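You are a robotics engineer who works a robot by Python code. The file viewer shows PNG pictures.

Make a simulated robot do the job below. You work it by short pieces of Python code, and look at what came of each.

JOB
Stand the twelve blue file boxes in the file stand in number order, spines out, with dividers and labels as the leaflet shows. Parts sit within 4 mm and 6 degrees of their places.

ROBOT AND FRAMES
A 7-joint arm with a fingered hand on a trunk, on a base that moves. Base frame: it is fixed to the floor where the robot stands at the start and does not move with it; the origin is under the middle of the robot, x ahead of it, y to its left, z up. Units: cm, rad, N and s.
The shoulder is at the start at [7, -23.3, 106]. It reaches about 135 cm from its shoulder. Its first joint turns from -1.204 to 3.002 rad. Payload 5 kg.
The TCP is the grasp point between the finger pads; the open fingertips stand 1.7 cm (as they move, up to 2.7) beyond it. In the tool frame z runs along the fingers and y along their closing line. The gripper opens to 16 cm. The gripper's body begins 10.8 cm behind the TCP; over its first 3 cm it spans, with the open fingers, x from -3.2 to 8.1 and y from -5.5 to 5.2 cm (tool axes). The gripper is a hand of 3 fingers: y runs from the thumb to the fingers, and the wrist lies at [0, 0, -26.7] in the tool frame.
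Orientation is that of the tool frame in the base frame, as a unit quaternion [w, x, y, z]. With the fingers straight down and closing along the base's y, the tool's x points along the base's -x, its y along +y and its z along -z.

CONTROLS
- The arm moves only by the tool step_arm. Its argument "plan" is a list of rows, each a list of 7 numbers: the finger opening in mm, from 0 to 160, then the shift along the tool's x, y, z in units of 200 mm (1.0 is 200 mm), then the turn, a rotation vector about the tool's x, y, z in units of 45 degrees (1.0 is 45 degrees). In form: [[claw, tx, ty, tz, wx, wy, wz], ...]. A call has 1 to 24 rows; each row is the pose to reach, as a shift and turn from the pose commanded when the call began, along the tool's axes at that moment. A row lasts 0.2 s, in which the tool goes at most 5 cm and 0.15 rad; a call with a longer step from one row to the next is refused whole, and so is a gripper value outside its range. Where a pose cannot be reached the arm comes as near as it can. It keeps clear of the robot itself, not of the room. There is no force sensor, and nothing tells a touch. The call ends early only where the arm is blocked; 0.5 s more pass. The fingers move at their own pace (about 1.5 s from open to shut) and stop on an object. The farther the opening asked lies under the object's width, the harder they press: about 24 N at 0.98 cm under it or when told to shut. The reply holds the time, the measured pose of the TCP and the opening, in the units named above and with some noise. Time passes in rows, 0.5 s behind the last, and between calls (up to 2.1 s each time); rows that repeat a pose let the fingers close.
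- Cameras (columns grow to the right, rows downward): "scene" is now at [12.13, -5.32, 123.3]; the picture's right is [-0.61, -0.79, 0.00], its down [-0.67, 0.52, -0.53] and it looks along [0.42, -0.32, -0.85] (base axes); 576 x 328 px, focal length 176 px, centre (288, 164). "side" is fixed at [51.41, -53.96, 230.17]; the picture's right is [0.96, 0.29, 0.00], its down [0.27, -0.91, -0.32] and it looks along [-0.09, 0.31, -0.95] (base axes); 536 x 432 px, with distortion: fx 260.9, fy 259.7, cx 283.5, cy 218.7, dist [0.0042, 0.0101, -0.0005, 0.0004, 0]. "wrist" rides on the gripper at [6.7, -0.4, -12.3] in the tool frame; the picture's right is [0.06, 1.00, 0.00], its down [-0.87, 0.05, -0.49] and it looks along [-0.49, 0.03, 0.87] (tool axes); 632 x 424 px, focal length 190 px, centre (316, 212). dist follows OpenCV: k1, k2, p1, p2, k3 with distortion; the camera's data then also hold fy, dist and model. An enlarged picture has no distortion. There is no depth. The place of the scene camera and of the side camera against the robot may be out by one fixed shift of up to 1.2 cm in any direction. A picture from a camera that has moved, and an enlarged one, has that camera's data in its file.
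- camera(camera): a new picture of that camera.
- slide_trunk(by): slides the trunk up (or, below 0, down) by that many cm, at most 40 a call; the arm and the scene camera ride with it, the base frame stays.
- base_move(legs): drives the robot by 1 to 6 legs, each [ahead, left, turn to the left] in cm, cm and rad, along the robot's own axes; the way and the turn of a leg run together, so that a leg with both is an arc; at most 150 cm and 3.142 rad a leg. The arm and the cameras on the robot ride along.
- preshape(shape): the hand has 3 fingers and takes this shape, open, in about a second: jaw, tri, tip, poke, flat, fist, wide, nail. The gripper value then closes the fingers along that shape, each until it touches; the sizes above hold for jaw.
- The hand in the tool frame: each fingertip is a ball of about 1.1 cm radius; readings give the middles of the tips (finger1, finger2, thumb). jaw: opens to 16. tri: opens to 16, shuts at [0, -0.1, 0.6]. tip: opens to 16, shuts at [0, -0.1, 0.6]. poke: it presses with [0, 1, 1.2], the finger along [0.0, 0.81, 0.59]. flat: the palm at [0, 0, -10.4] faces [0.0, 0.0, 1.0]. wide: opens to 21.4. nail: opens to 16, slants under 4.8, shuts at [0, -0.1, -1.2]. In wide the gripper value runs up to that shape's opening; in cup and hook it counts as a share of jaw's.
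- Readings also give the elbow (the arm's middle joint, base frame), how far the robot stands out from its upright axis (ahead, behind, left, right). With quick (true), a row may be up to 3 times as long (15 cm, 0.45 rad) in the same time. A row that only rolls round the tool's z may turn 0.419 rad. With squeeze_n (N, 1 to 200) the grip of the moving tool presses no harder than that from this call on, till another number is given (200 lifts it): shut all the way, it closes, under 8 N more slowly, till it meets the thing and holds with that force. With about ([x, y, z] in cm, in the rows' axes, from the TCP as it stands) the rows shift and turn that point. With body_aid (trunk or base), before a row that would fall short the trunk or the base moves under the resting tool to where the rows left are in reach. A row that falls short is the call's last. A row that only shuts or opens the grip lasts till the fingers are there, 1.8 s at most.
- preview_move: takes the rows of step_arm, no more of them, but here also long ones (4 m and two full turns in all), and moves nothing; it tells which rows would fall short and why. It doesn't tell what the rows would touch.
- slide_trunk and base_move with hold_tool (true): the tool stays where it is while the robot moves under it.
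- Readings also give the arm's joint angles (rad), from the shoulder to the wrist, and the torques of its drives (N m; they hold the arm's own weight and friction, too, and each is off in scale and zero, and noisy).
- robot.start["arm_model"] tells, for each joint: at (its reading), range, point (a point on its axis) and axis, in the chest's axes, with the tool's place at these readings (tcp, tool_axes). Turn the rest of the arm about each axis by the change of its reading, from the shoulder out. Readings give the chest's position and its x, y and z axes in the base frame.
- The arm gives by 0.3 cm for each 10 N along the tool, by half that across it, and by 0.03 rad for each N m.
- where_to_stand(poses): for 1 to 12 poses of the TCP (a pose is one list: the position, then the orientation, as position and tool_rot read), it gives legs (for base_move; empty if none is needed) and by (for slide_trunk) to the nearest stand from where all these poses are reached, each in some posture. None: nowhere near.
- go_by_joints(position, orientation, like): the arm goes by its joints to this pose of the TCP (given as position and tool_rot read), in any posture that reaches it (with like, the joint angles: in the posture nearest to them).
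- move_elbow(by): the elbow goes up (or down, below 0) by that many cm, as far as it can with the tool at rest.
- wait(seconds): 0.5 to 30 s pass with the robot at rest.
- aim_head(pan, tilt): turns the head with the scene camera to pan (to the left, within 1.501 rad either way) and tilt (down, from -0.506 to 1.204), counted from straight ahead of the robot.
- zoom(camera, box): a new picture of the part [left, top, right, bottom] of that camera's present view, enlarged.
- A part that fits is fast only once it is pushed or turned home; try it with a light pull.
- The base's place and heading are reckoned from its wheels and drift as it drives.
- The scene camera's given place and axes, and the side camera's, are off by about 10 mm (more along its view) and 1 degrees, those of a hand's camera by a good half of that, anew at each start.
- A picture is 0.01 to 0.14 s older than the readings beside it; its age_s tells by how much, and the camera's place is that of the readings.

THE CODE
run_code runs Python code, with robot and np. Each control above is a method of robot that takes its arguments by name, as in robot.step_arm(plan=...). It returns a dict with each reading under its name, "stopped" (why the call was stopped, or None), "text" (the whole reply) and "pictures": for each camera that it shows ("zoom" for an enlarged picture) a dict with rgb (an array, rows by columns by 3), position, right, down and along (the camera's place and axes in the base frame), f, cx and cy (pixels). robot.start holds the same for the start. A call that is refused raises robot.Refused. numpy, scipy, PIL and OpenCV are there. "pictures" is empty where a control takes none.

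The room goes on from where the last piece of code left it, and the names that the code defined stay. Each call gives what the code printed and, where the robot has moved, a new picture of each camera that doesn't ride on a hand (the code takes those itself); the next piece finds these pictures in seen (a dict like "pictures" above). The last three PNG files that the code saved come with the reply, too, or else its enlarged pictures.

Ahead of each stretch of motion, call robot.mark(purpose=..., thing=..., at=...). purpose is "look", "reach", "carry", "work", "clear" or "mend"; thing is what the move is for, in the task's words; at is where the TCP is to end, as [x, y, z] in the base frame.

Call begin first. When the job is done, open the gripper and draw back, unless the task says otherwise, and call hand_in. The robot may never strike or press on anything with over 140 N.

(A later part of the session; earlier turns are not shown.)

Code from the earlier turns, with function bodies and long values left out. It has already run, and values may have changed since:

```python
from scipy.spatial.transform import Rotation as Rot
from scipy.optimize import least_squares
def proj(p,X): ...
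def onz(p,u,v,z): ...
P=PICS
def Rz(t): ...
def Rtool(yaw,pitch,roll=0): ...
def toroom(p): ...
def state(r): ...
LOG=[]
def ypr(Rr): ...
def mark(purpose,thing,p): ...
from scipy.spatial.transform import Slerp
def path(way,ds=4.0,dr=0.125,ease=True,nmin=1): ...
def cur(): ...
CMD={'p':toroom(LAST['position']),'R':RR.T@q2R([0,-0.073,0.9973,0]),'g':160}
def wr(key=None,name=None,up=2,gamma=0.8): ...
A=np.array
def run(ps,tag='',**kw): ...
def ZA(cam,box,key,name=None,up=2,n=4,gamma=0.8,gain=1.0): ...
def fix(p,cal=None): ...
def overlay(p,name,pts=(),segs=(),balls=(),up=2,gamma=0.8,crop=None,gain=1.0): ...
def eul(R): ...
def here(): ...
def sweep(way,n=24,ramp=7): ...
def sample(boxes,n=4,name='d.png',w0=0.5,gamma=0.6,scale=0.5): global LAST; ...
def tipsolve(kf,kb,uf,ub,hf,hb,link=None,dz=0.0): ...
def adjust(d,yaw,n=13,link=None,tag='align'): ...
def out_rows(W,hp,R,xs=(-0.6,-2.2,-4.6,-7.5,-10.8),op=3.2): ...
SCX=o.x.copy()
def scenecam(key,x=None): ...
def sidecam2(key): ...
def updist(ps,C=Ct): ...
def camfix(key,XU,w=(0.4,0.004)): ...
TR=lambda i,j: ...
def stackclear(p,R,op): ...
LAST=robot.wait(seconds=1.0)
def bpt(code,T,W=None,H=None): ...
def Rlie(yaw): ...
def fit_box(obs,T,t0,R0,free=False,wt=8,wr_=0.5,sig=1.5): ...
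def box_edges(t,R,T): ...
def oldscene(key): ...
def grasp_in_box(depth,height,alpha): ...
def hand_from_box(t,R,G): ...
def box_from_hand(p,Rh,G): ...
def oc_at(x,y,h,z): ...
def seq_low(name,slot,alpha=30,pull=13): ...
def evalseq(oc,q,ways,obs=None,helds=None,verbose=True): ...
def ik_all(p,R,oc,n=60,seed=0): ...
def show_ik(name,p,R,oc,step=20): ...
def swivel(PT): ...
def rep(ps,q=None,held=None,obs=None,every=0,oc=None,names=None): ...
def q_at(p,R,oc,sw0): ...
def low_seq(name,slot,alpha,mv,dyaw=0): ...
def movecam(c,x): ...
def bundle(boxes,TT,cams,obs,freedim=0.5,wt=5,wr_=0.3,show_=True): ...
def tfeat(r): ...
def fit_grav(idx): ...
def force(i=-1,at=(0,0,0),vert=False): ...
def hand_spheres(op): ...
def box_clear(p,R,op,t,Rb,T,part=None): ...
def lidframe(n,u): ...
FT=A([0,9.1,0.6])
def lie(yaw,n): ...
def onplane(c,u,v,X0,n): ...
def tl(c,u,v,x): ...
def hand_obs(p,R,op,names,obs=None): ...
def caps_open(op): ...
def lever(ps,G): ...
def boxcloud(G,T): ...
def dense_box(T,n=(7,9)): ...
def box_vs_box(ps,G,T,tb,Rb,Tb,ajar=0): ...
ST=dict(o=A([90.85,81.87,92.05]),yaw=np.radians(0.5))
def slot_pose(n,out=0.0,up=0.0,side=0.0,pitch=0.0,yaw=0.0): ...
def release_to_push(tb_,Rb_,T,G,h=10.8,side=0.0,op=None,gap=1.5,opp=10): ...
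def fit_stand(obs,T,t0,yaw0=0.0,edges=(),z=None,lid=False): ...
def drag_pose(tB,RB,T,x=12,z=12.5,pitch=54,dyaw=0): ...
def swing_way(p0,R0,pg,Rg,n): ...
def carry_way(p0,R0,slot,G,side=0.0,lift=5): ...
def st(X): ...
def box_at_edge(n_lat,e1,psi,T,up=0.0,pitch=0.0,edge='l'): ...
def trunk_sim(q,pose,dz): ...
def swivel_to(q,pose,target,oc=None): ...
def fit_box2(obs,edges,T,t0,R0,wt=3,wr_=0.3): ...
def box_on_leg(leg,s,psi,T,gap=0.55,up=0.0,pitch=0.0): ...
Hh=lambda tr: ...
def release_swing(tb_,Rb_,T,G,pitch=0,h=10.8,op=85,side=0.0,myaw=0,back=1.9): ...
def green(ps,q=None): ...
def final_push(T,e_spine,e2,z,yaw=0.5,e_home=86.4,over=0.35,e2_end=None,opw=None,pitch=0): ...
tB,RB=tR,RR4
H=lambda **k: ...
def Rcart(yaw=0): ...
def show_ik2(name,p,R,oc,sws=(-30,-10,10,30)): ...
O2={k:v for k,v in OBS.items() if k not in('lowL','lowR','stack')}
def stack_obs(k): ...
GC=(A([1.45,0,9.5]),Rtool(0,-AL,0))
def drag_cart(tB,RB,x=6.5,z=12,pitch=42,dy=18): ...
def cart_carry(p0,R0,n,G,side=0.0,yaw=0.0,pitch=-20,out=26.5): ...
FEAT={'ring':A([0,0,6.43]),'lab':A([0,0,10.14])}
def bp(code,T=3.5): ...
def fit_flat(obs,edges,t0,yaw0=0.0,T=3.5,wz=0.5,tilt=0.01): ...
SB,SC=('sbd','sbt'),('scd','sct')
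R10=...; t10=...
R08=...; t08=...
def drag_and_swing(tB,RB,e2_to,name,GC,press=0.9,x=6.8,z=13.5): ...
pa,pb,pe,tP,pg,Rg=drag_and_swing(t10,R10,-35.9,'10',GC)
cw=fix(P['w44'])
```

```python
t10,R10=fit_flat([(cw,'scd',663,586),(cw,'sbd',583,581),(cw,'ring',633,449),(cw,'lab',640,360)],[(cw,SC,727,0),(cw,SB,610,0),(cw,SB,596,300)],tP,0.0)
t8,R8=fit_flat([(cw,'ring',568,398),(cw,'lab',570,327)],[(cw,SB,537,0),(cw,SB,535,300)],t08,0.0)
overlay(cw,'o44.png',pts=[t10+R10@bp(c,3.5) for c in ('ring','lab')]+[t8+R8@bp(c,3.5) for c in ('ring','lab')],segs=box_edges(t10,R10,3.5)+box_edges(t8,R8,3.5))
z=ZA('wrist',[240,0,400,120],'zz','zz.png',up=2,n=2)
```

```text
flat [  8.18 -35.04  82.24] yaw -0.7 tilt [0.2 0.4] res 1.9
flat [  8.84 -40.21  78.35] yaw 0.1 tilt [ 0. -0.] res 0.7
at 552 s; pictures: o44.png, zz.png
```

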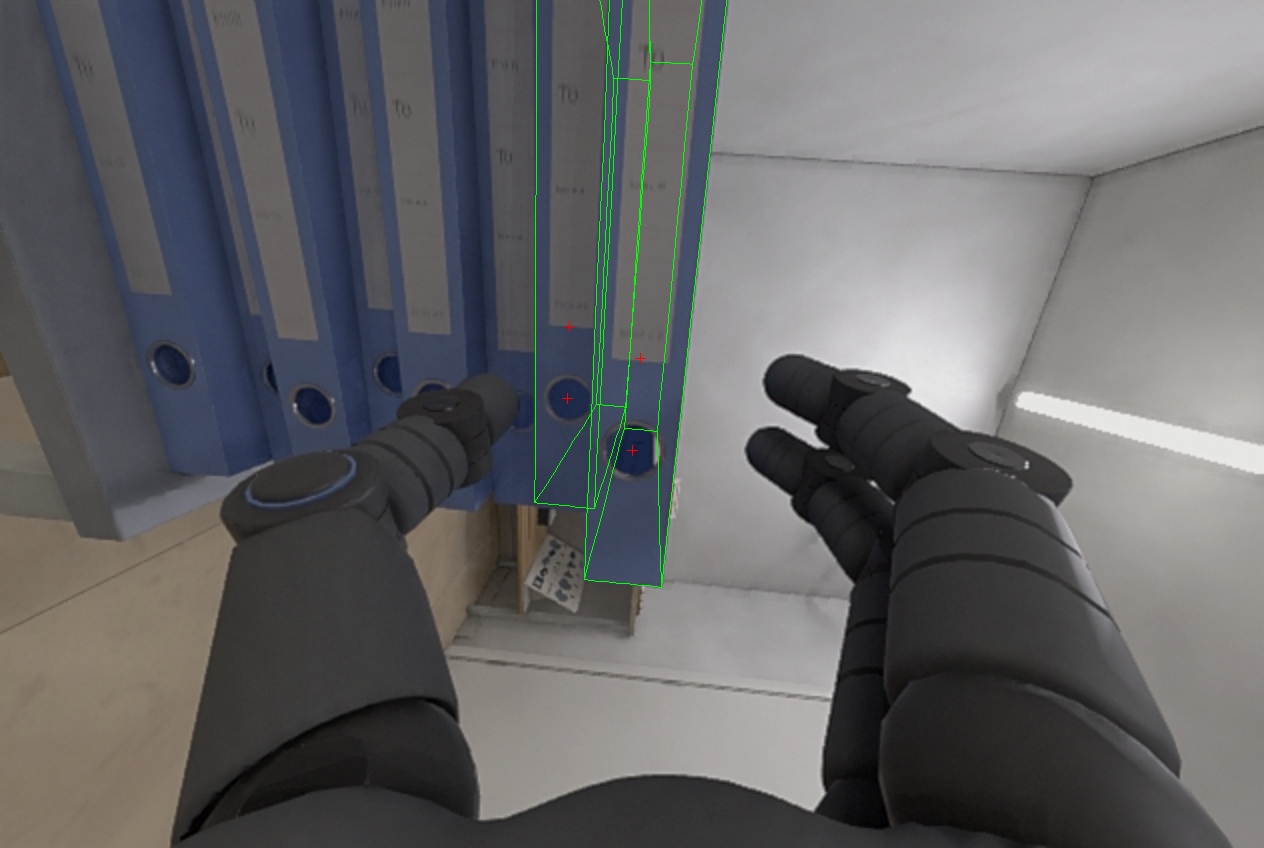

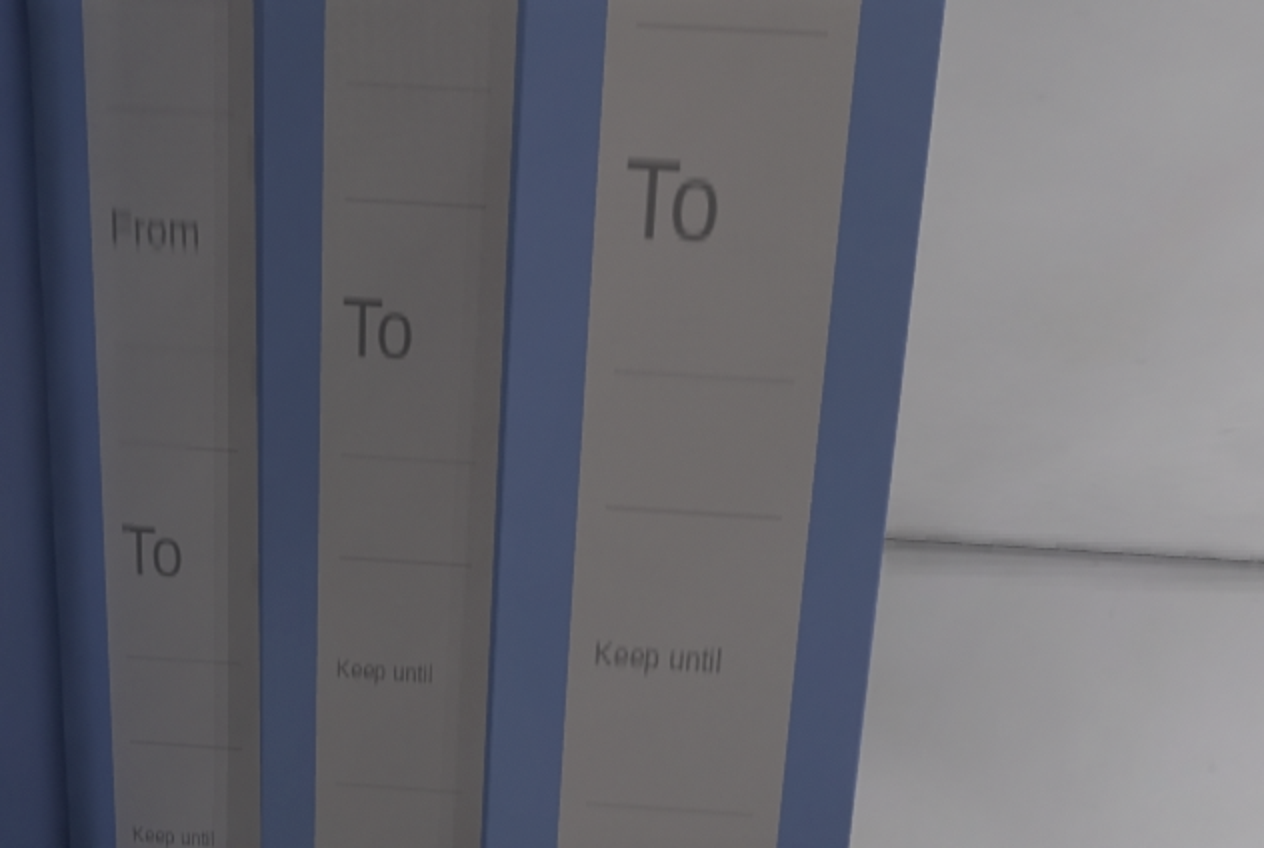

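```python
tB=A([8.1,-35.3,82.15]); RB=Rcart(-0.5)
pg,Rg=hand_from_box(tB,RB,GC); print(pg,ypr(Rg), 'thumb vs 08',box_clear(pg,Rg,3.2,A([8.8,-39.5,78.5]),Rcart(0),3.5), box_clear(pg,Rg,7.5,A([8.8,-39.5,78.5]),Rcart(0),3.5))
ps=path([here(),(70,pg,Rg)],ds=1.5)
q1=rep(ps,obs=O2)
way=cart_carry(pg,Rg,10,GC,side=-1.4)
pc,qk=sweep(way,24,7)
q2=rep(pc,q=q1,held=boxcloud(GC,3.5),obs=O2,every=2,names=['d3','d4','d5','mid','tray','up','postR','cart'])
print(lever(pc,GC).round(1))
print(O2['cart'],O2['d4'],O2['d5'],O2['tray'])
```

```text
[ 17.59 -36.83  82.15] [-78.5   0.  -90. ] thumb vs 08 1.03 1.03
rows 4 q [-0.6  -0.01  0.93  1.9   1.23 -0.42  0.21] sw 48 marg 0.23 j5 err 0.00 body 3.5 green 46.9 arm 30.5 cart hand 20.7 cart [3, 3]
sweep: max step 5.5 0.165
rows 24 q [-0.18  0.19  0.28  1.99  0.55  0.19  1.62] sw 18 marg 0.22 j5 err 0.01 body 3.8 green 28.7 arm 28.7 green hand 7.1 mid [15, 41]
    {'d3': 15.3, 'd4': 8.0, 'd5': 8.0, 'mid': 7.1, 'tray': 8.0, 'up': 7.4, 'postR': 12.3, 'cart': 20.8}
    [ 18. -37.  82.] [-79.  -0. -90.] [-0.6  -0.02  0.94  1.9   1.22 -0.42  0.2 ] [-32.   4.  84.] 47
    [ 18. -36.  85.] [-78.  -3. -90.] [-0.59 -0.02  0.94  1.93  1.24 -0.37  0.16] [-32.   4.  84.] 46
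    [ 22. -32.  87.] [-71.  -8. -84.] [-0.6  -0.01  0.88  1.95  1.19 -0.25  0.29] [-32.   4.  84.] 46
    [ 30. -26.  89.] [-61. -14. -76.] [-0.56  0.03  0.8   1.94  1.13 -0.11  0.43] [-29.   4.  83.] 43
    [ 39. -19.  91.] [-51. -17. -65.] [-0.53  0.09  0.74  1.95  1.04 -0.06  0.62] [-25.   3.  82.] 40
    [ 47. -12.  93.] [-41. -22. -55.] [-0.47  0.15  0.67  1.92  0.95  0.03  0.82] [-21.   3.  81.] 37
    [52. -4. 96.] [-32. -29. -44.] [-0.41  0.2   0.6   1.88  0.88  0.17  1.02] [-17.   4.  80.] 34
    [55.  6. 98.] [-22. -29. -31.] [-0.38  0.2   0.53  1.95  0.78  0.16  1.19] [-15.   5.  80.] 30
    [ 57.  17. 100.] [-14. -29. -19.] [-0.32  0.21  0.44  2.    0.69  0.14  1.35] [-13.   7.  79.] 26
    [ 58.  27. 102.] [ -6. -30.  -9.] [-0.25  0.2   0.36  2.01  0.62  0.15  1.5 ] [-10.  10.  78.] 22
    [ 58.  33. 103.] [ -1. -31.  -2.] [-0.2   0.2   0.3   2.    0.57  0.17  1.58] [-9. 13. 77.] 18
    [ 59.  36. 103.] [  0. -32.  -0.] [-0.18  0.19  0.28  1.99  0.56  0.18  1.62] [-8. 14. 77.] 17
[0.  0.1 0.2 0.2 0.6 1.  1.7 2.6 3.5 4.2 4.8 5.2 5.4 6.1 6.8 7.3 7.7 7.9 7.9 7.9 7.8 7.8 7.7 7.7]
([6, -67, 0], [72.5, -36, 56.5]) ([90.8, 39.3, 91], [106.6, 40.6, 108.2]) ([90.8, 27.3, 91], [106.6, 28.6, 108.2]) ([82.9, 26, 90.3], [112, 83.3, 92.05])
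at 552 s; pictures: none, as the robot has not moved
```

```python
mark('reach','file box 10',pg)
ps=path([here(),(62,pg,Rg)],ds=1.5)+[(0,pg,Rg)]
run(ps,'pinch10')
wr('w45'); wr('w45','w45.png')
print(LAST['opening'],force(-1))
```

```text
pinch10 t 555.2 stop None room [ 17.31 -36.71  82.43] ypr [-78.73  -0.15 -89.75] open 3.26 q [-0.61 -0.02  0.94  1.91  1.23 -0.42  0.21] el [-32.   4.  85.] zc 131.81
   model [-0.6  -0.02  0.94  1.9   1.22 -0.42  0.2 ]
3.26 (array([-0.4, -2.8, -0.4]), array([1. , 2.6, 0.8]), array([ 4. ,  1.2,  0.4,  1.1, -0.1,  0.1,  0.3]))
at 555 s; pictures: scene, side, w45.png
```

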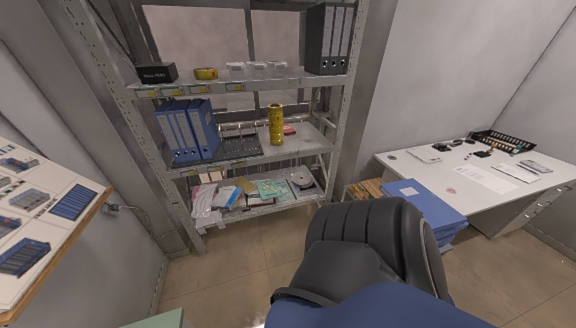

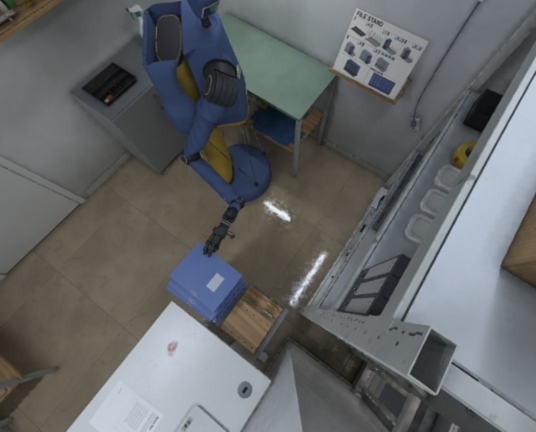

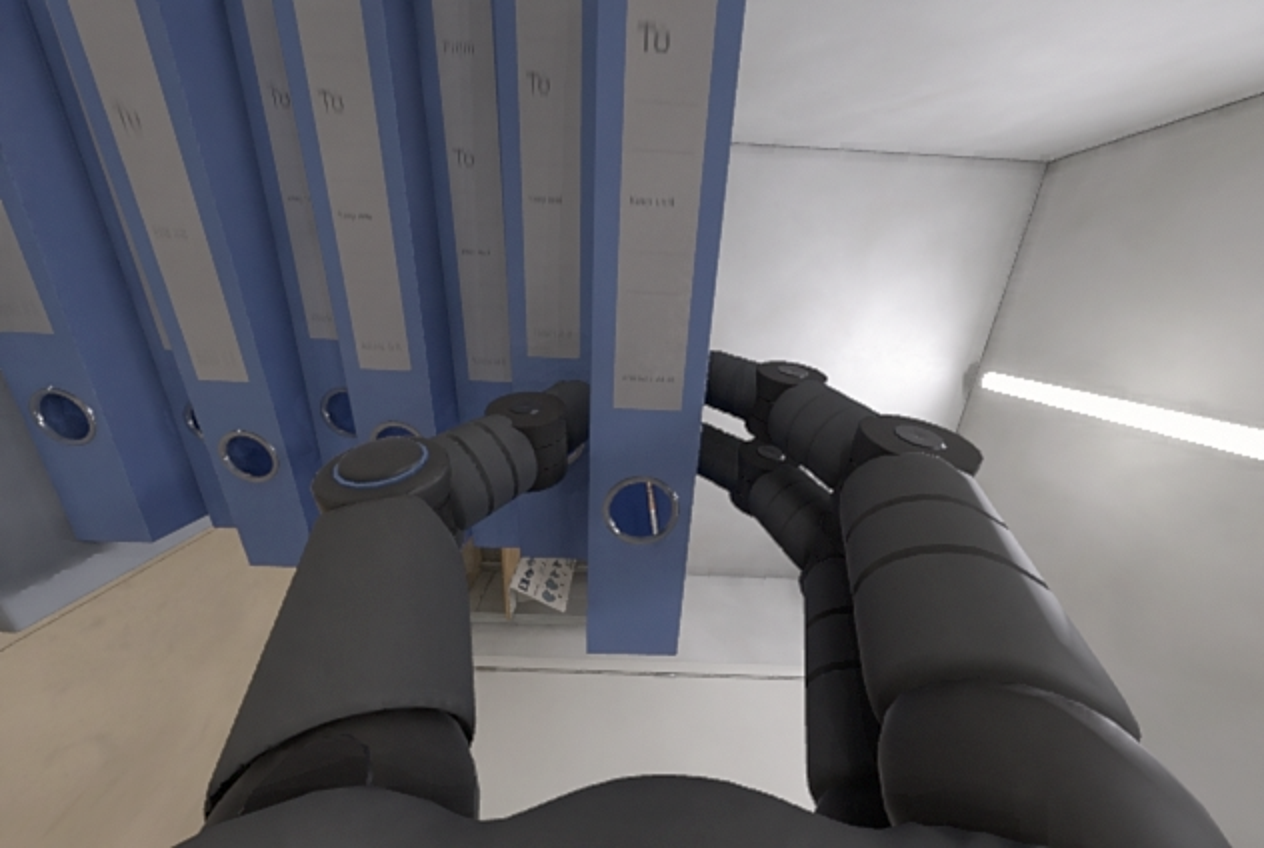

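```python
cw=fix(P['w45'])
t10,R10=fit_flat([(cw,'scd',678,656),(cw,'sbd',587,653),(cw,'ring',640,510),(cw,'lab',648,409)],[(cw,SC,745,0),(cw,SB,598,0),(cw,SB,590,300),(cw,SC,714,300)],tB,0.0)
ph,Rh=cur(); print((ph-t10)@R10, ypr(R10.T@Rh))
overlay(cw,'o44.png',pts=[t10+R10@bp(c,3.5) for c in ('ring','lab')],segs=box_edges(t10,R10,3.5))
for tag,r in LOG[-6:]:
    p,R=state(r); print(tag,toroom(p))
print(here()[1])
```

```text
flat [  8.05 -34.87  82.49] yaw -0.4 tilt [-0.   0.4] res 2.7
[ 1.78 -0.01  9.27] [ -0.22 -11.63   0.72]
trunk [ 77.07  61.41 102.77]
head [ 77.08  61.42 102.83]
to 10 [ 19.37 -42.    81.9 ]
drag 10 [ 18.91 -36.19  78.05]
swing 10 [ 16.31 -34.16  82.45]
pinch10 [ 17.31 -36.71  82.43]
[ 17.59 -36.83  82.15]
at 555 s; pictures: o44.png
```

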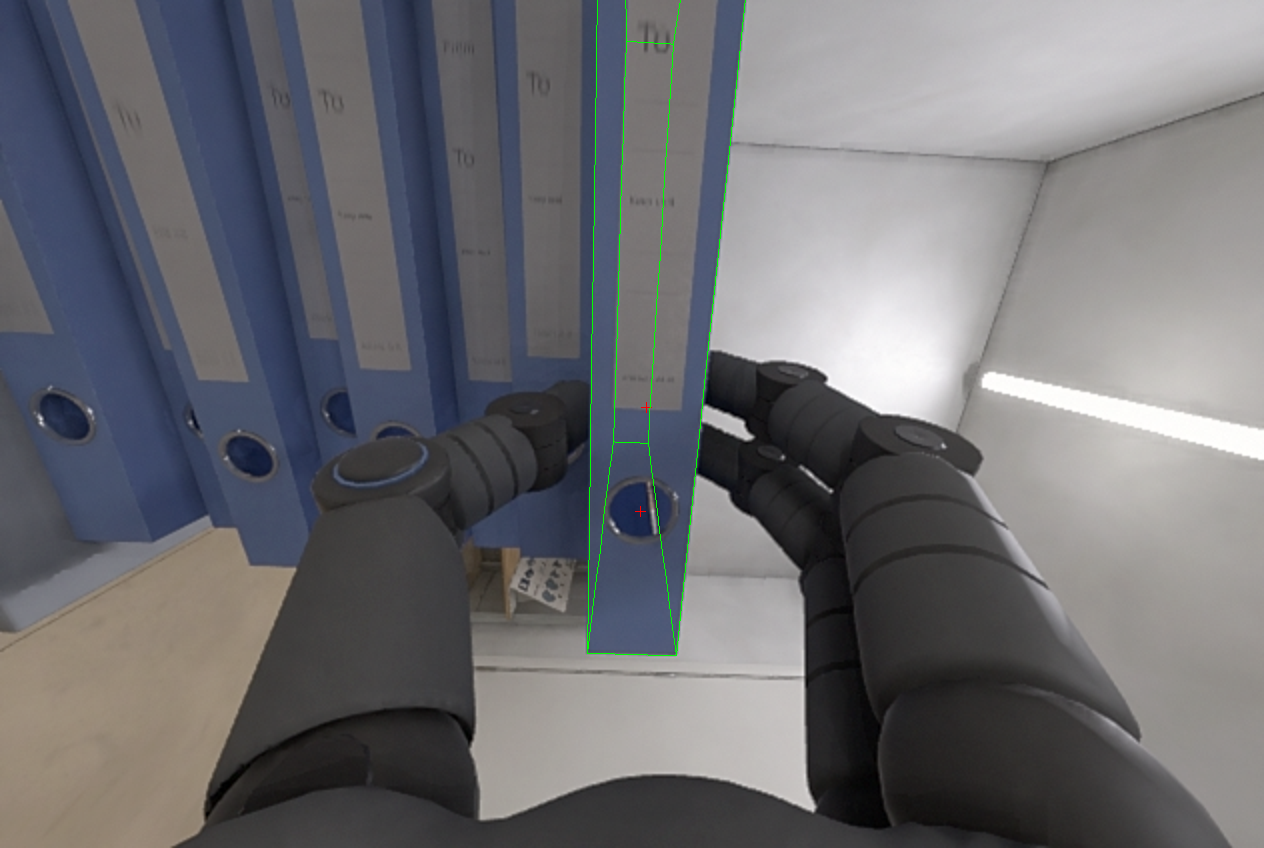

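```python
G=((ph-t10)@R10, R10.T@Rh); G=(A([1.7,0,9.3]),Rtool(0,-11.7,0))
g0,p0,R0=here()
way=cart_carry(p0,R0,10,G,side=-1.4); pc,qk=sweep(way,24,7)
q2=rep(pc,held=boxcloud(G,3.5),obs=O2)
mark('carry','file box 10',pc[-1][1])
run(pc,'carry10',quick=qk)
wr('w46'); wr('w46','w46.png'); print(here()[1],ypr(here()[2]))
ZA('scene',[145,85,285,185],'s46','s46.png')
```

```text
sweep: max step 5.6 0.165
rows 24 q [-0.18  0.19  0.28  1.99  0.55  0.18  1.62] sw 18 marg 0.22 j5 err 0.01 body 3.8 green 28.8 arm 28.8 green hand 7.2 mid [15, 41]
carry10 t 561.0 stop None room [ 58.7   36.28 103.17] ypr [  0.36 -31.63  -0.42] open 3.17 q [-0.18  0.2   0.27  2.    0.57  0.18  1.61] el [-8. 13. 78.] zc 131.93
   model [-0.18  0.19  0.28  1.99  0.55  0.18  1.62]
[ 58.83  35.94 103.37] [  0.5 -31.7  -0. ]
at 561 s; pictures: scene, side, w46.png, s46.png
```

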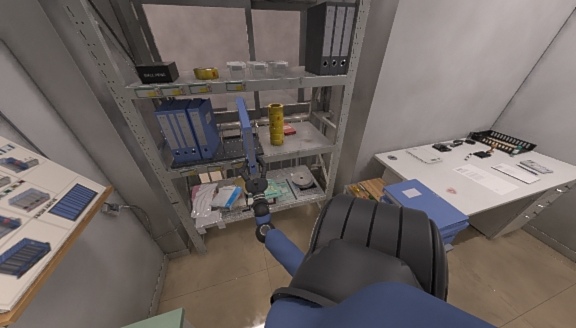

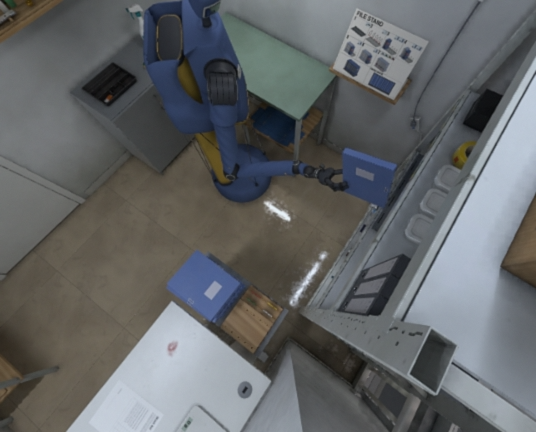

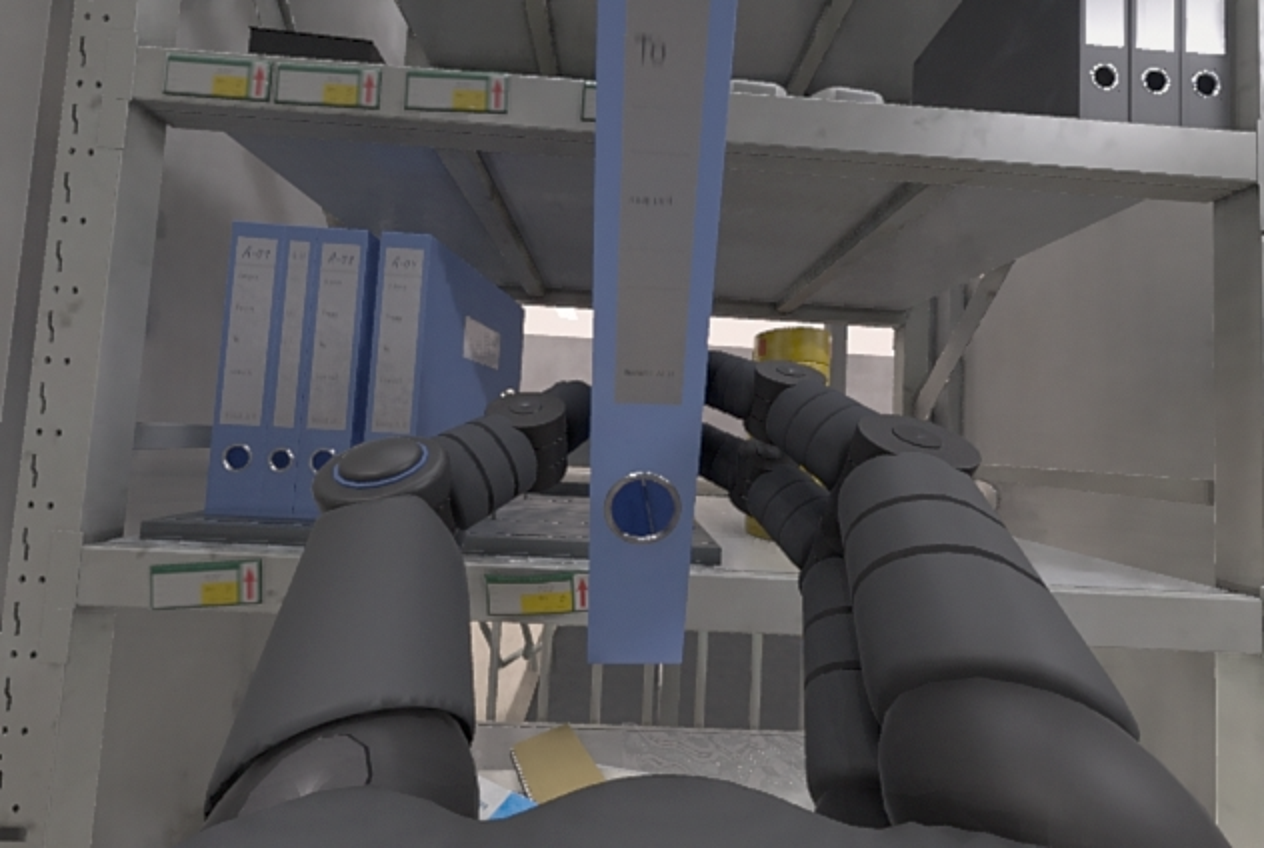

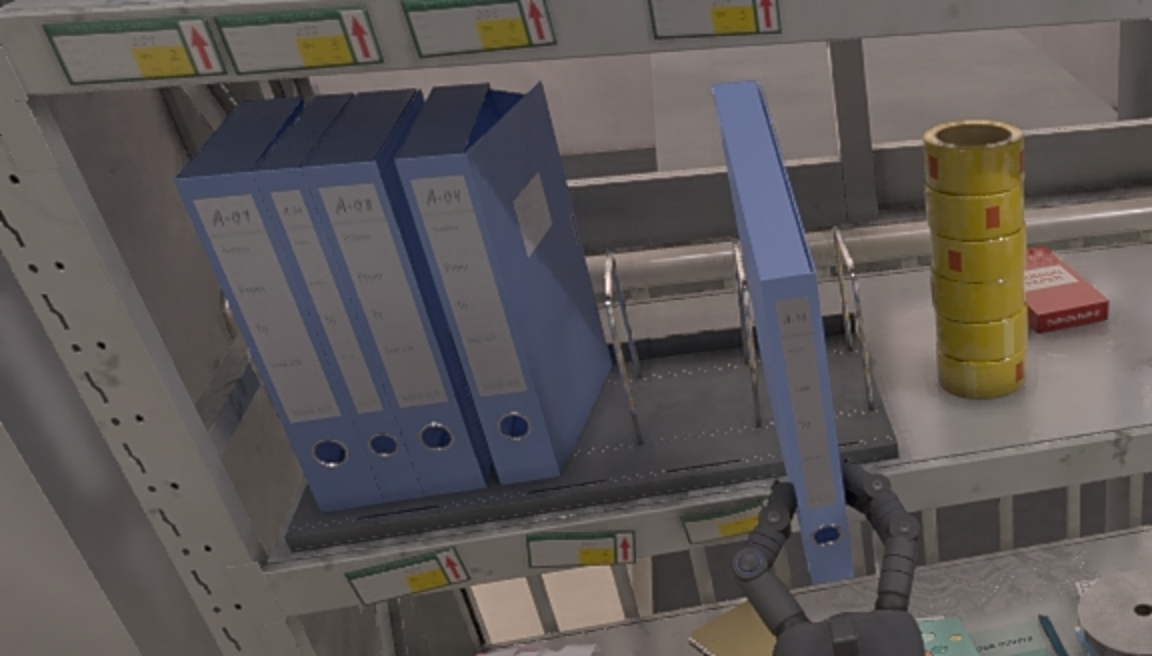

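```python
cw=fix(P['w46']); ph,Rh=cur(); tb,Rb=box_from_hand(ph,Rh,G)
cs=scenecam('s46')
tb,Rb=fit_box2([(cw,'scd',682,663),(cw,'sbd',590,663)],[(cw,SC,738,0),(cw,SB,597,0),(cw,SB,591,300),(cw,SC,713,300)],3.5,tb,Rb,wt=0.3,wr_=0.1)
print((ph-tb)@Rb, ypr(Rb.T@Rh))
overlay(cs,'o46.png',segs=box_edges(tb,Rb,3.5))
ZA('scene',[228,112,258,132],'zz','zz.png',up=1)
print(FEAT)
```

```text
fit [59.77 35.95 93.95] st [-31.48 -45.64   1.9 ] [  1.81 -17.41  -2.06] res 2.2
[1.75 0.03 9.12] [ -1.8  -14.17   1.25]
{'ring': array([0.  , 0.  , 6.43]), 'lab': array([ 0.  ,  0.  , 10.14])}
at 561 s; pictures: o46.png, zz.png
```

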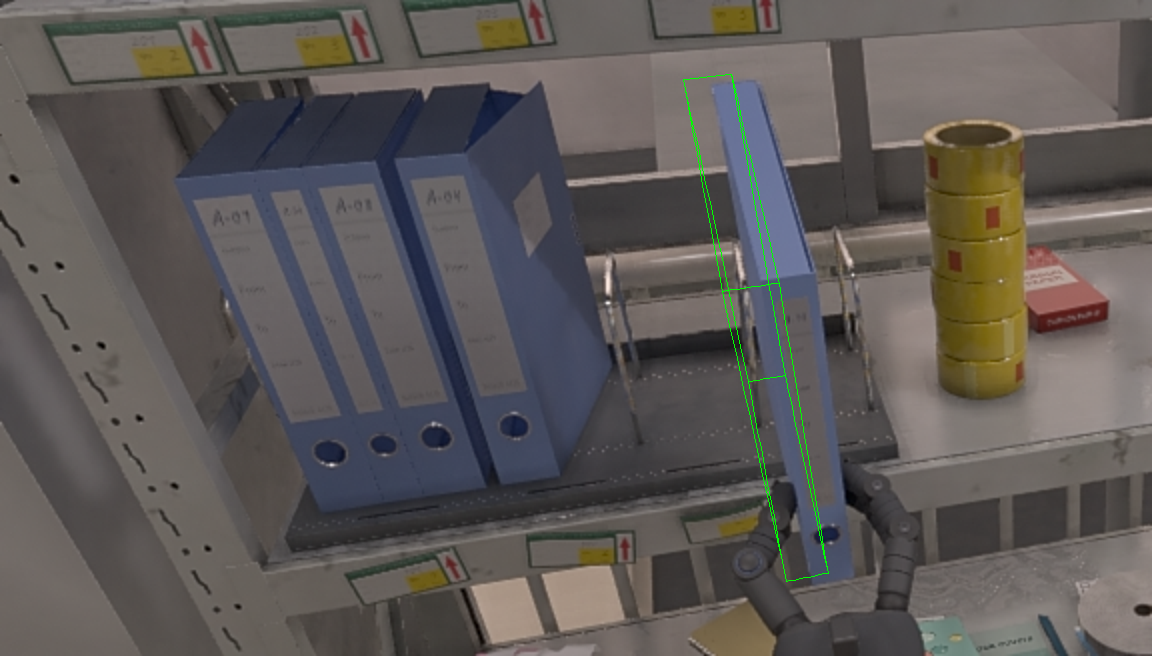

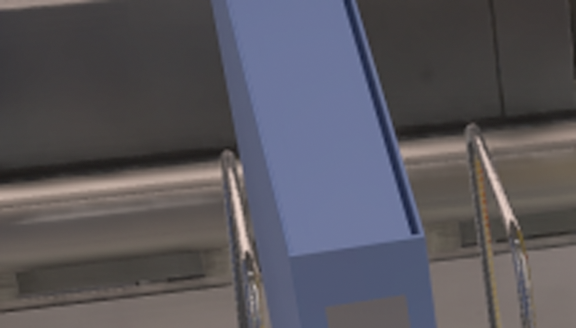

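```python
def stp(e1,lat,z=0): return ST['o']+Rz(ST['yaw'])@A([e1,-lat,z])
KN=[(stp(0,30),640,442),(stp(0,42),758,427),(stp(0,54),872,410),(stp(-4.34,3.6-2.75),320,510),(stp(-4.34,3.6-2.75,31.8),177,181),
    (stp(-4.34,19.6-2.75,31.8),396,157),(stp(-4.34,19.6+2.75,31.8),467,154),(stp(-4.34,19.6+2.75),559,476),(stp(-4.34,19.6-2.75),498,484),
    (tb+Rb@bpt('sbd',3.5),813,584),(tb+Rb@bpt('scd',3.5),853,577)]
def resS(x):
    c=scenecam('s46',x); return np.r_[np.concatenate([proj(c,X)[0]*2-A([u,v]) for X,u,v in KN]),x[:3]/1.0,x[3:]/0.03]
o=least_squares(resS,np.zeros(6)); print(SCX,o.x,o.fun.round(1)); SCX_old=SCX.copy(); SCX=o.x.copy()
cs=scenecam('s46')
tb2,Rb2=fit_box2([(cw,'scd',682,663),(cw,'sbd',590,663),(cs,'sbd',813,584),(cs,'scd',853,577),(cs,'sbt',760,280),(cs,'sct',815,272),(cs,'obt',712,86),(cs,'oct',760,81)],[(cw,SC,738,0),(cw,SB,597,0),(cw,SB,591,300),(cw,SC,713,300)],3.5,tb,Rb,wt=0.3,wr_=0.1)
print((ph-tb2)@Rb2, ypr(Rb2.T@Rh))
overlay(cs,'o46.png',segs=box_edges(tb2,Rb2,3.5),pts=[k[0] for k in KN])
ZA('scene',[232,126,252,139],'zz','zz.png',up=1)
```

```text
[-1.94 -2.11  0.49 -0.    0.01  0.02] [-1.64  1.06  0.49 -0.    0.    0.  ] [ 0.5  0.6  0.4 -1.  -1.1  0.1 -0.6  0.7 -2.6 -3.   0.3  3.1  1.4  0.2  1.3 -0.3  2.8  0.3 -1.5  0.6 -0.2 -1.1 -1.6  1.1  0.5 -0.1  0.1  0.2]
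fit [59.26 35.99 94.23] st [-31.99 -45.6    2.18] [  1.65 -15.21  -1.74] res 3.0
[1.82 0.03 8.78] [ -1.66 -16.38   1.05]
at 561 s; pictures: o46.png, zz.png
```

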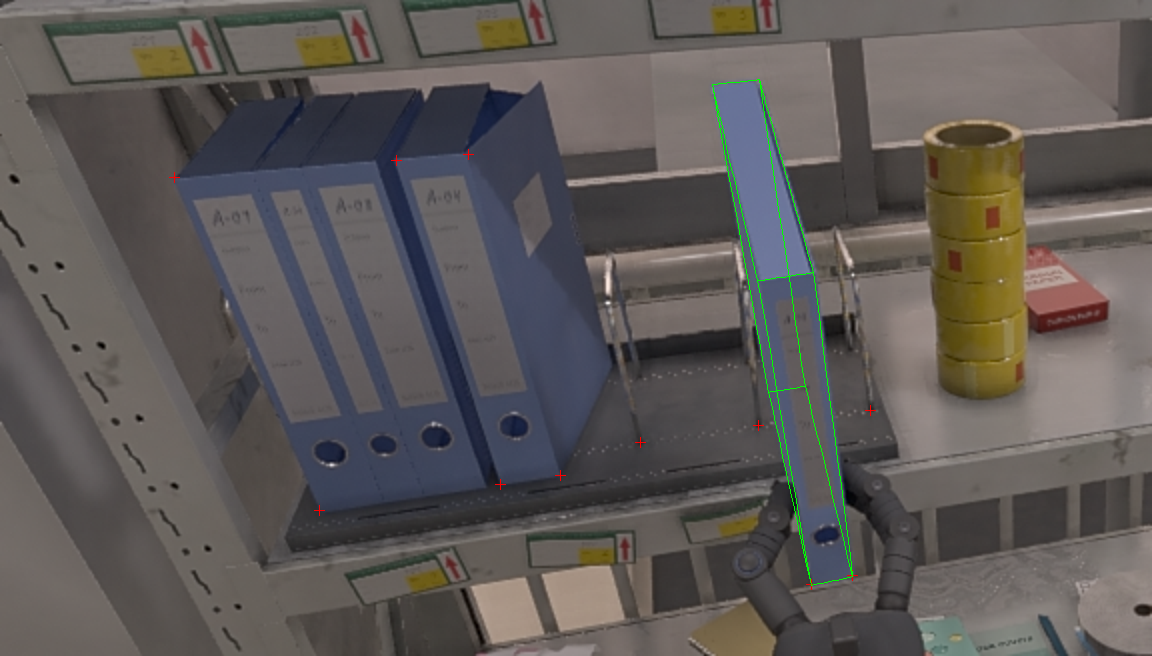

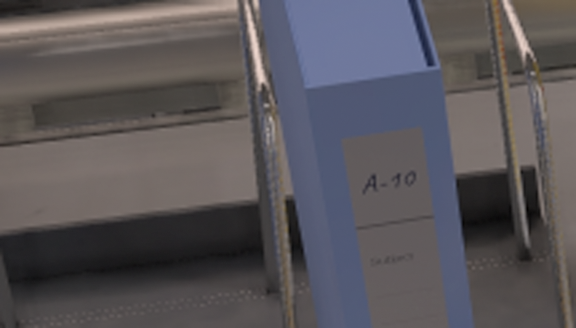

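```python
G=(A([1.8,0.03,9.0]),Rtool(-1.6,-15.8,1.1))
def offs():
    ph,Rh=cur(); return CMD['p']-ph, CMD['R']@Rh.T
def hb(t,R,G,off=None,g=0):
    p,Rh=hand_from_box(t,R,G)
    if off is not None: p=p+off[0]; Rh=off[1]@Rh
    return (g,p,Rh)
off=offs(); print(off[0],eul(off[1]))
W=[here()]+[hb(*slot_pose(10,**k),G,off) for k in (dict(out=20,up=1.3,pitch=-8,side=-1.4),dict(out=10,up=0.7,pitch=-3.5,side=-0.9),dict(out=3,up=0.3,pitch=-1,side=-0.3),dict(out=1.1,up=0.1,pitch=0,side=-0.2))]
ps=path(W,ds=3.0,dr=0.08)
rep(ps,held=boxcloud(G,3.5),obs=O2,names=['d4','d5','up','mid','tray'])
for g,p,R in ps:
    t,Rb_=box_from_hand(p-off[0],off[1].T@R,G); print(st(t),st(t+Rb_@bpt('obd',3.5)),st(t+Rb_@bpt('obt',3.5)),eul(Rb_).round(1))
print(hand_obs(ps[-1][1],ps[-1][2],3.2,['mid','tray','d4','d5'],O2),hand_obs(ps[-1][1],ps[-1][2],6,['mid','tray','d4','d5'],O2))
```

```text
[ 0.12 -0.34  0.2 ] [ 0.36 -0.07  0.36]
rows 11 q [ 0.23  0.39  0.31  1.51  0.42 -0.09  1.74] sw 16 marg 0.54 j4 err 0.00 body 8.3 green 29.5 arm 13.1 mid hand 0.2 d4 [10, 32]
    {'d4': 0.2, 'd5': 4.7, 'up': 3.1, 'mid': 2.1, 'tray': 0.3}
[-30.55 -45.66   1.84] [ -7.33 -43.55   7.79] [-15.28 -42.86  38.57] [  1.4 -14.5  -1.5]
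[-27.99 -45.7    1.59] [ -4.51 -43.75   6.48] [-11.02 -43.33  37.6 ] [  1.  -11.8  -0.9]
[-25.44 -45.68   1.38] [ -1.75 -43.87   5.19] [ -6.8  -43.74  36.58] [ 0.6 -9.1 -0.3]
[-22.75 -45.64   1.19] [  1.06 -43.89   4.24] [ -2.98 -43.89  35.78] [ 0.5 -7.3  0. ]
[-19.97 -45.53   1.02] [  3.9  -43.78   3.54] [  0.56 -43.78  35.17] [ 0.5 -6.  -0. ]
[-17.18 -45.35   0.86] [  6.73 -43.6    2.86] [  4.08 -43.6   34.55] [ 0.5 -4.8  0. ]
[-14.4  -45.15   0.7 ] [  9.55 -43.4    2.18] [  7.59 -43.4   33.92] [ 0.5 -3.5  0. ]
[-11.59 -44.92   0.56] [ 12.39 -43.17   1.61] [ 11.   -43.17  33.38] [ 0.5 -2.5  0. ]
[ -8.77 -44.66   0.4 ] [ 15.22 -42.91   1.03] [ 14.38 -42.91  32.82] [ 0.5 -1.5  0. ]
[ -6.54 -44.5    0.23] [ 17.46 -42.75   0.47] [ 17.14 -42.75  32.27] [ 0.5 -0.6  0. ]
[ -5.44 -44.45   0.1 ] [ 18.56 -42.7    0.1 ] [ 18.56 -42.7   31.9 ] [0.5 0.  0. ]
{'mid': 4.6, 'tray': 4.6, 'd4': 1.4, 'd5': 4.7} {'mid': 4.6, 'tray': 4.6, 'd4': 1.5, 'd5': 3.8}
at 561 s; pictures: none, as the robot has not moved
```

```python
mark('carry','file box 10',ps[-1][1])
run(ps,'in10')
wr('w47'); wr('w47','w47.png'); print(force(-1),here()[1])
ZA('scene',[145,85,285,185],'s47','s47.png')
```

```text
in10 t 563.5 stop None room [ 87.67  37.17 101.39] ypr [ -1.37 -16.15   1.53] open 3.17 q [ 0.23  0.38  0.31  1.53  0.43 -0.1   1.74] el [14. 21. 82.] zc 131.85
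   model [ 0.23  0.39  0.31  1.51  0.42 -0.09  1.74]
(array([ 0.6, -0.8, -1.7]), array([2.7, 0.7, 0.8]), array([ 0.9,  0.7,  0.5,  1.9, -0.3,  0.5, -0.1])) [ 87.72  37.08 101.35]
at 564 s; pictures: scene, side, w47.png, s47.png
```

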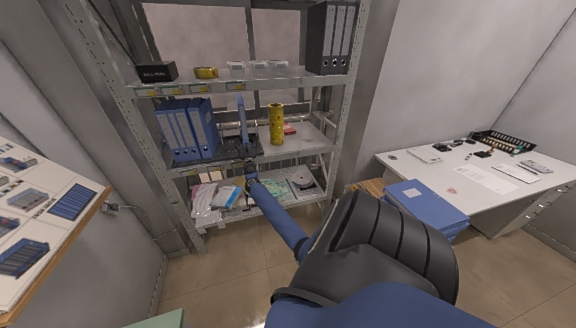

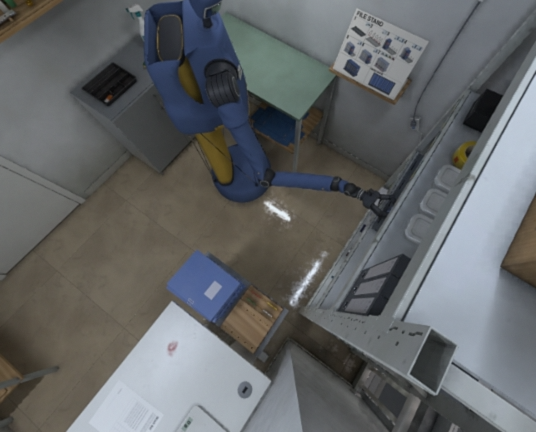

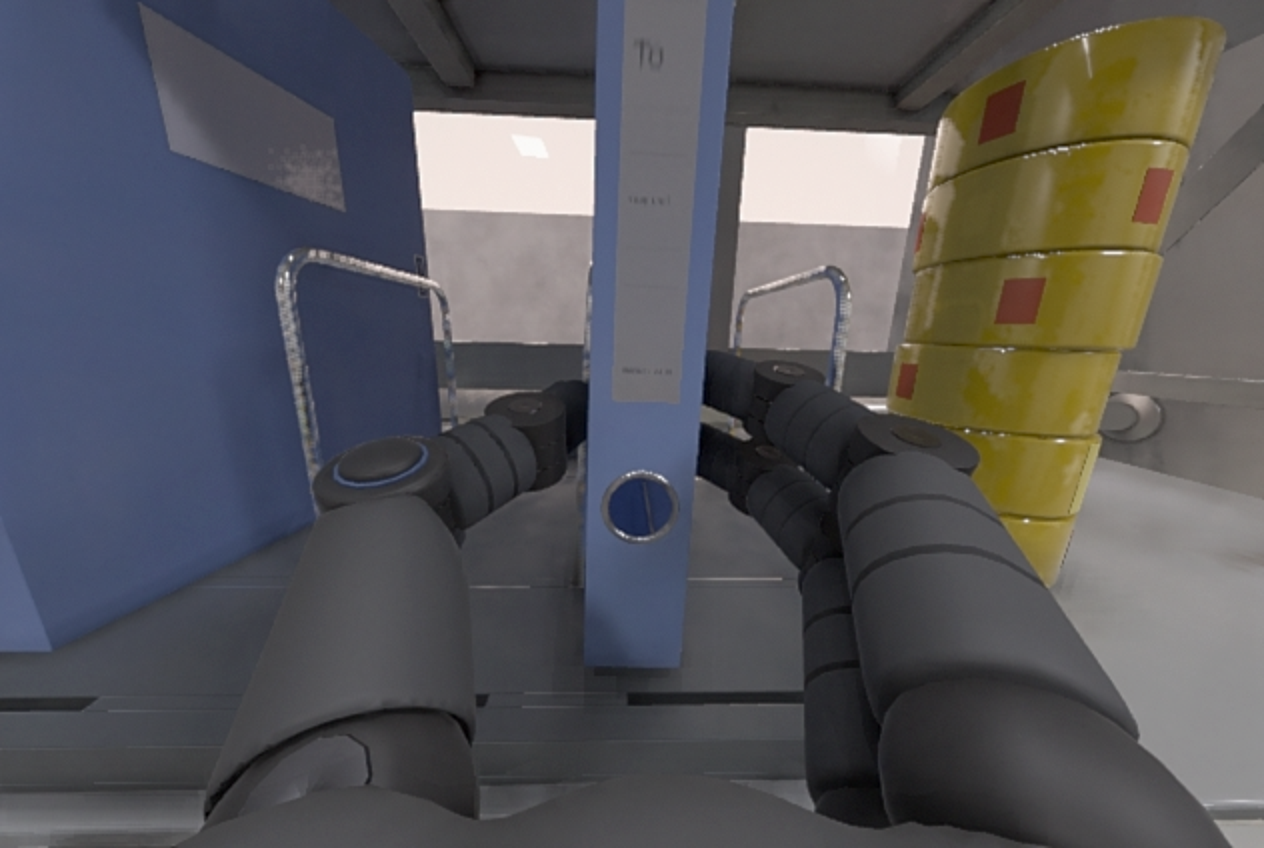

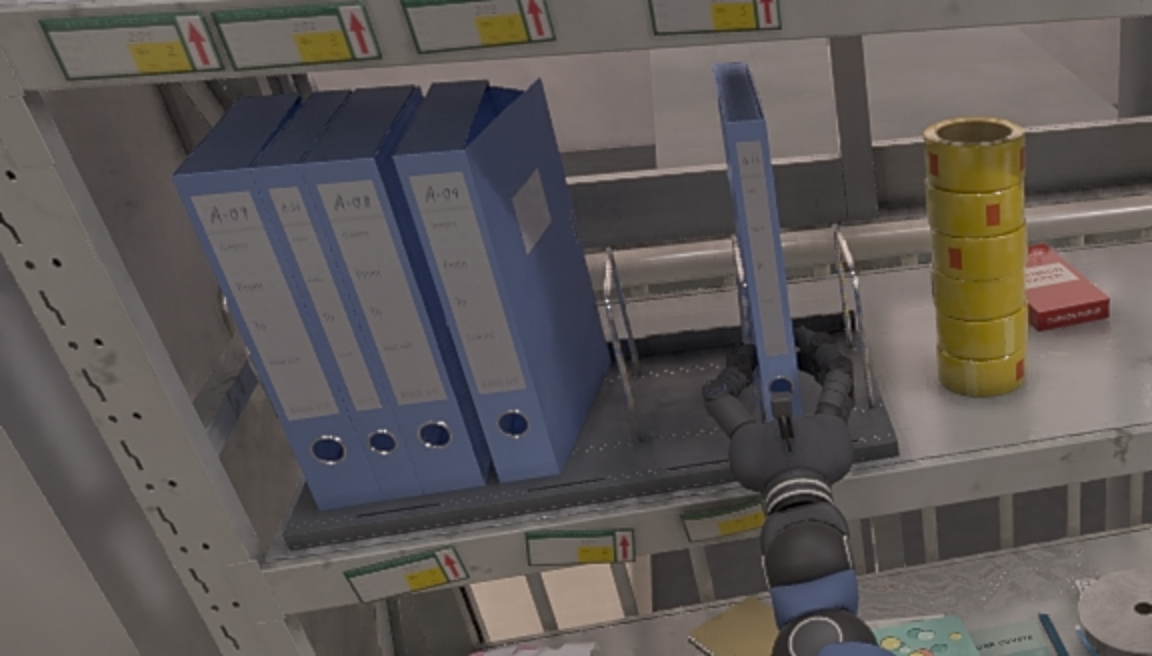

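```python
cw=fix(P['w47']); ph,Rh=cur(); tb,Rb=box_from_hand(ph,Rh,G)
def recal(key,KN):
    def resS(x):
        c=scenecam(key,x); return np.r_[np.concatenate([proj(c,X)[0]*2-A([u,v]) for X,u,v in KN]),(x[:3]-SCX[:3])/0.1,(x[3:]-SCX[3:])/0.005]
    o=least_squares(resS,SCX); print('recal',np.abs(o.fun[:-6]).max().round(1)); return scenecam(key,o.x)
FIXP=[stp(-4.34,3.6-2.75,31.8),stp(-4.34,19.6-2.75,31.8),stp(-4.34,19.6+2.75),stp(0,54)]
cs=recal('s47',[(X,u,v) for X,(u,v) in zip(FIXP,[(174,177),(393,153),(558,473),(872,407)])])
tb,Rb=fit_box2([(cw,'scd',680,667),(cw,'sbd',585,666),(cs,'sbt',724,121),(cs,'sct',764,119),(cs,'obt',713,65),(cs,'oct',746,63)],[(cw,SC,735,0),(cw,SB,596,0),(cw,SB,589,300),(cw,SC,710,300)],3.5,tb,Rb,wt=0.3,wr_=0.1)
print((ph-tb)@Rb, ypr(Rb.T@Rh))
for u,v in [(627,698),(487,699),(93,704),(52,650)]: print(st(onz(cw,u/2,v/2,92.05)))
overlay(cw,'o47.png',segs=box_edges(tb,Rb,3.5),pts=[stp(-6.41,48-3.53),stp(-6.41,36+3.53),stp(-6.41,23+3.53),stp(0,42),stp(0,30,16),stp(0,54,16)])
```

```text
recal 3.2
fit [85.21 37.33 92.82] st [ -6.03 -44.49   0.77] [-0.31  1.84  0.7 ] res 2.0
[ 2.19 -0.04  8.64] [ -0.85 -18.     0.83]
[ -6.57 -44.32   0.  ]
[ -6.59 -39.53   0.  ]
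[ -6.71 -26.88   0.  ]
[ -4.54 -22.61   0.  ]
at 564 s; pictures: o47.png
```

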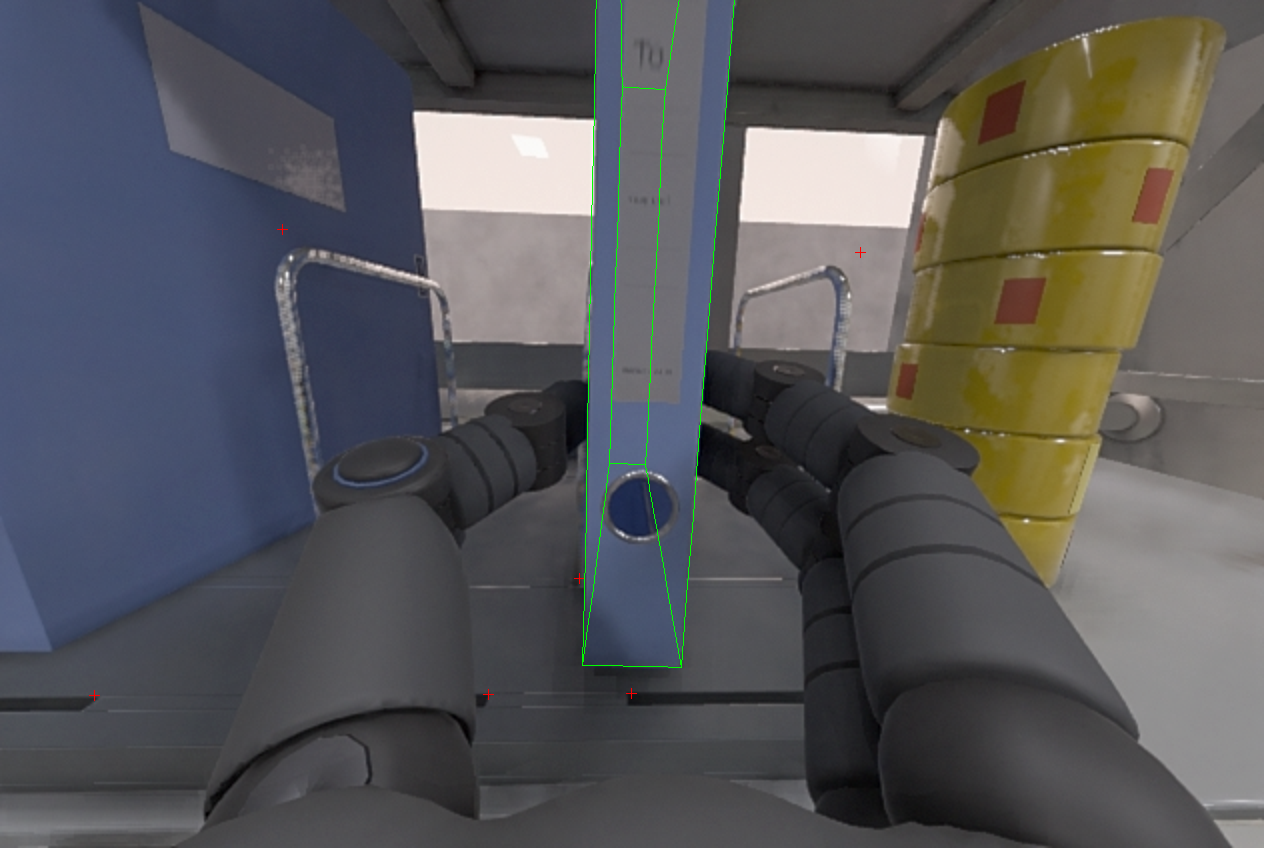

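```python
c45=fix(P['w45'])
t8,R8=fit_flat([(c45,'lab',552,357),(c45,'sbd',519,556)],[(c45,SB,503,0),(c45,SB,513,370)],t08,0.0)
c44=fix(P['w44'])
t8,R8=fit_flat([(c44,'ring',568,398),(c44,'lab',570,327),(c44,'sbd',535,503),(c45,'lab',552,357),(c45,'sbd',519,556)],[(c44,SB,537,0),(c44,SB,535,300),(c45,SB,503,0),(c45,SB,513,370)],t08,0.0)
t11,R11=fit_flat([(c44,'lab',515,350),(c44,'sbd',497,502),(c45,'lab',489,381)],[],t08+A([0,-2.6,-3.5]),0.0,wz=0.15)
t5,R5=fit_flat([(c44,'lab',430,333),(c45,'lab',385,369)],[(c44,SB,366,0),(c44,SC,440,0),(c45,SB,273,0)],t08+A([0,0,-7]),0.0,wz=0.15)
for dep in (0.6,0.8):
  for tilt in (0,6,12):
    for op,dz in ((3.2,0),(4.4,0.2),(4.8,0.3)):
        tB=A([8.8,-39.6,78.4]); RB=Rcart(0); pg,Rg=hand_from_box(tB,RB,(A([dep,0,9.5]),Rtool(0,-12,0))); Rg=Rot.from_rotvec([np.radians(tilt),0,0]).as_matrix()@Rg
        pg=pg+A([0,0,dz]); print(dep,tilt,op,ypr(Rg).round(0),[box_clear(pg,Rg,op,tB+A(d),RB,3.5) for d in ([0,0,0],[0,-2.6,-3.5],[0,0,-7])])
```

```text
flat [  8.68 -39.78  78.43] yaw -2.9 tilt [-0.  0.] res 0.6
flat [  8.82 -39.81  78.43] yaw -1.2 tilt [-0.  -0.1] res 3.9
flat [  7.16 -42.76  74.94] yaw 4.5 tilt [-0.   0.1] res 1.5
flat [  7.87 -39.97  71.26] yaw -0.2 tilt [-0.3  0.6] res 4.3
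0.6 0 3.2 [-78.   0. -90.] [-0.15, 0.36, 0.36]
0.6 0 4.4 [-78.   0. -90.] [0.3, 0.36, 0.2]
0.6 0 4.8 [-78.   0. -90.] [0.4, 0.36, 0.15]
0.6 6 3.2 [-78.   6. -89.] [-0.26, 0.66, 0.74]
0.6 6 4.4 [-78.   6. -89.] [0.33, 0.72, 0.46]
0.6 6 4.8 [-78.   6. -89.] [0.43, 0.74, 0.4]
0.6 12 3.2 [-78.  12. -87.] [-0.4, 0.95, 1.0]
0.6 12 4.4 [-78.  12. -87.] [0.33, 1.08, 0.71]
0.6 12 4.8 [-78.  12. -87.] [0.42, 1.12, 0.63]
0.8 0 3.2 [-78.   0. -90.] [-0.15, 0.16, 0.19]
0.8 0 4.4 [-78.   0. -90.] [0.3, 0.16, 0.08]
0.8 0 4.8 [-78.   0. -90.] [0.4, 0.16, 0.03]
0.8 6 3.2 [-78.   6. -89.] [-0.26, 0.46, 0.68]
0.8 6 4.4 [-78.   6. -89.] [0.33, 0.52, 0.4]
0.8 6 4.8 [-78.   6. -89.] [0.43, 0.54, 0.33]
0.8 12 3.2 [-78.  12. -87.] [-0.4, 0.75, 0.93]
0.8 12 4.4 [-78.  12. -87.] [0.33, 0.88, 0.68]
0.8 12 4.8 [-78.  12. -87.] [0.42, 0.92, 0.6]
at 564 s; pictures: none, as the robot has not moved
```

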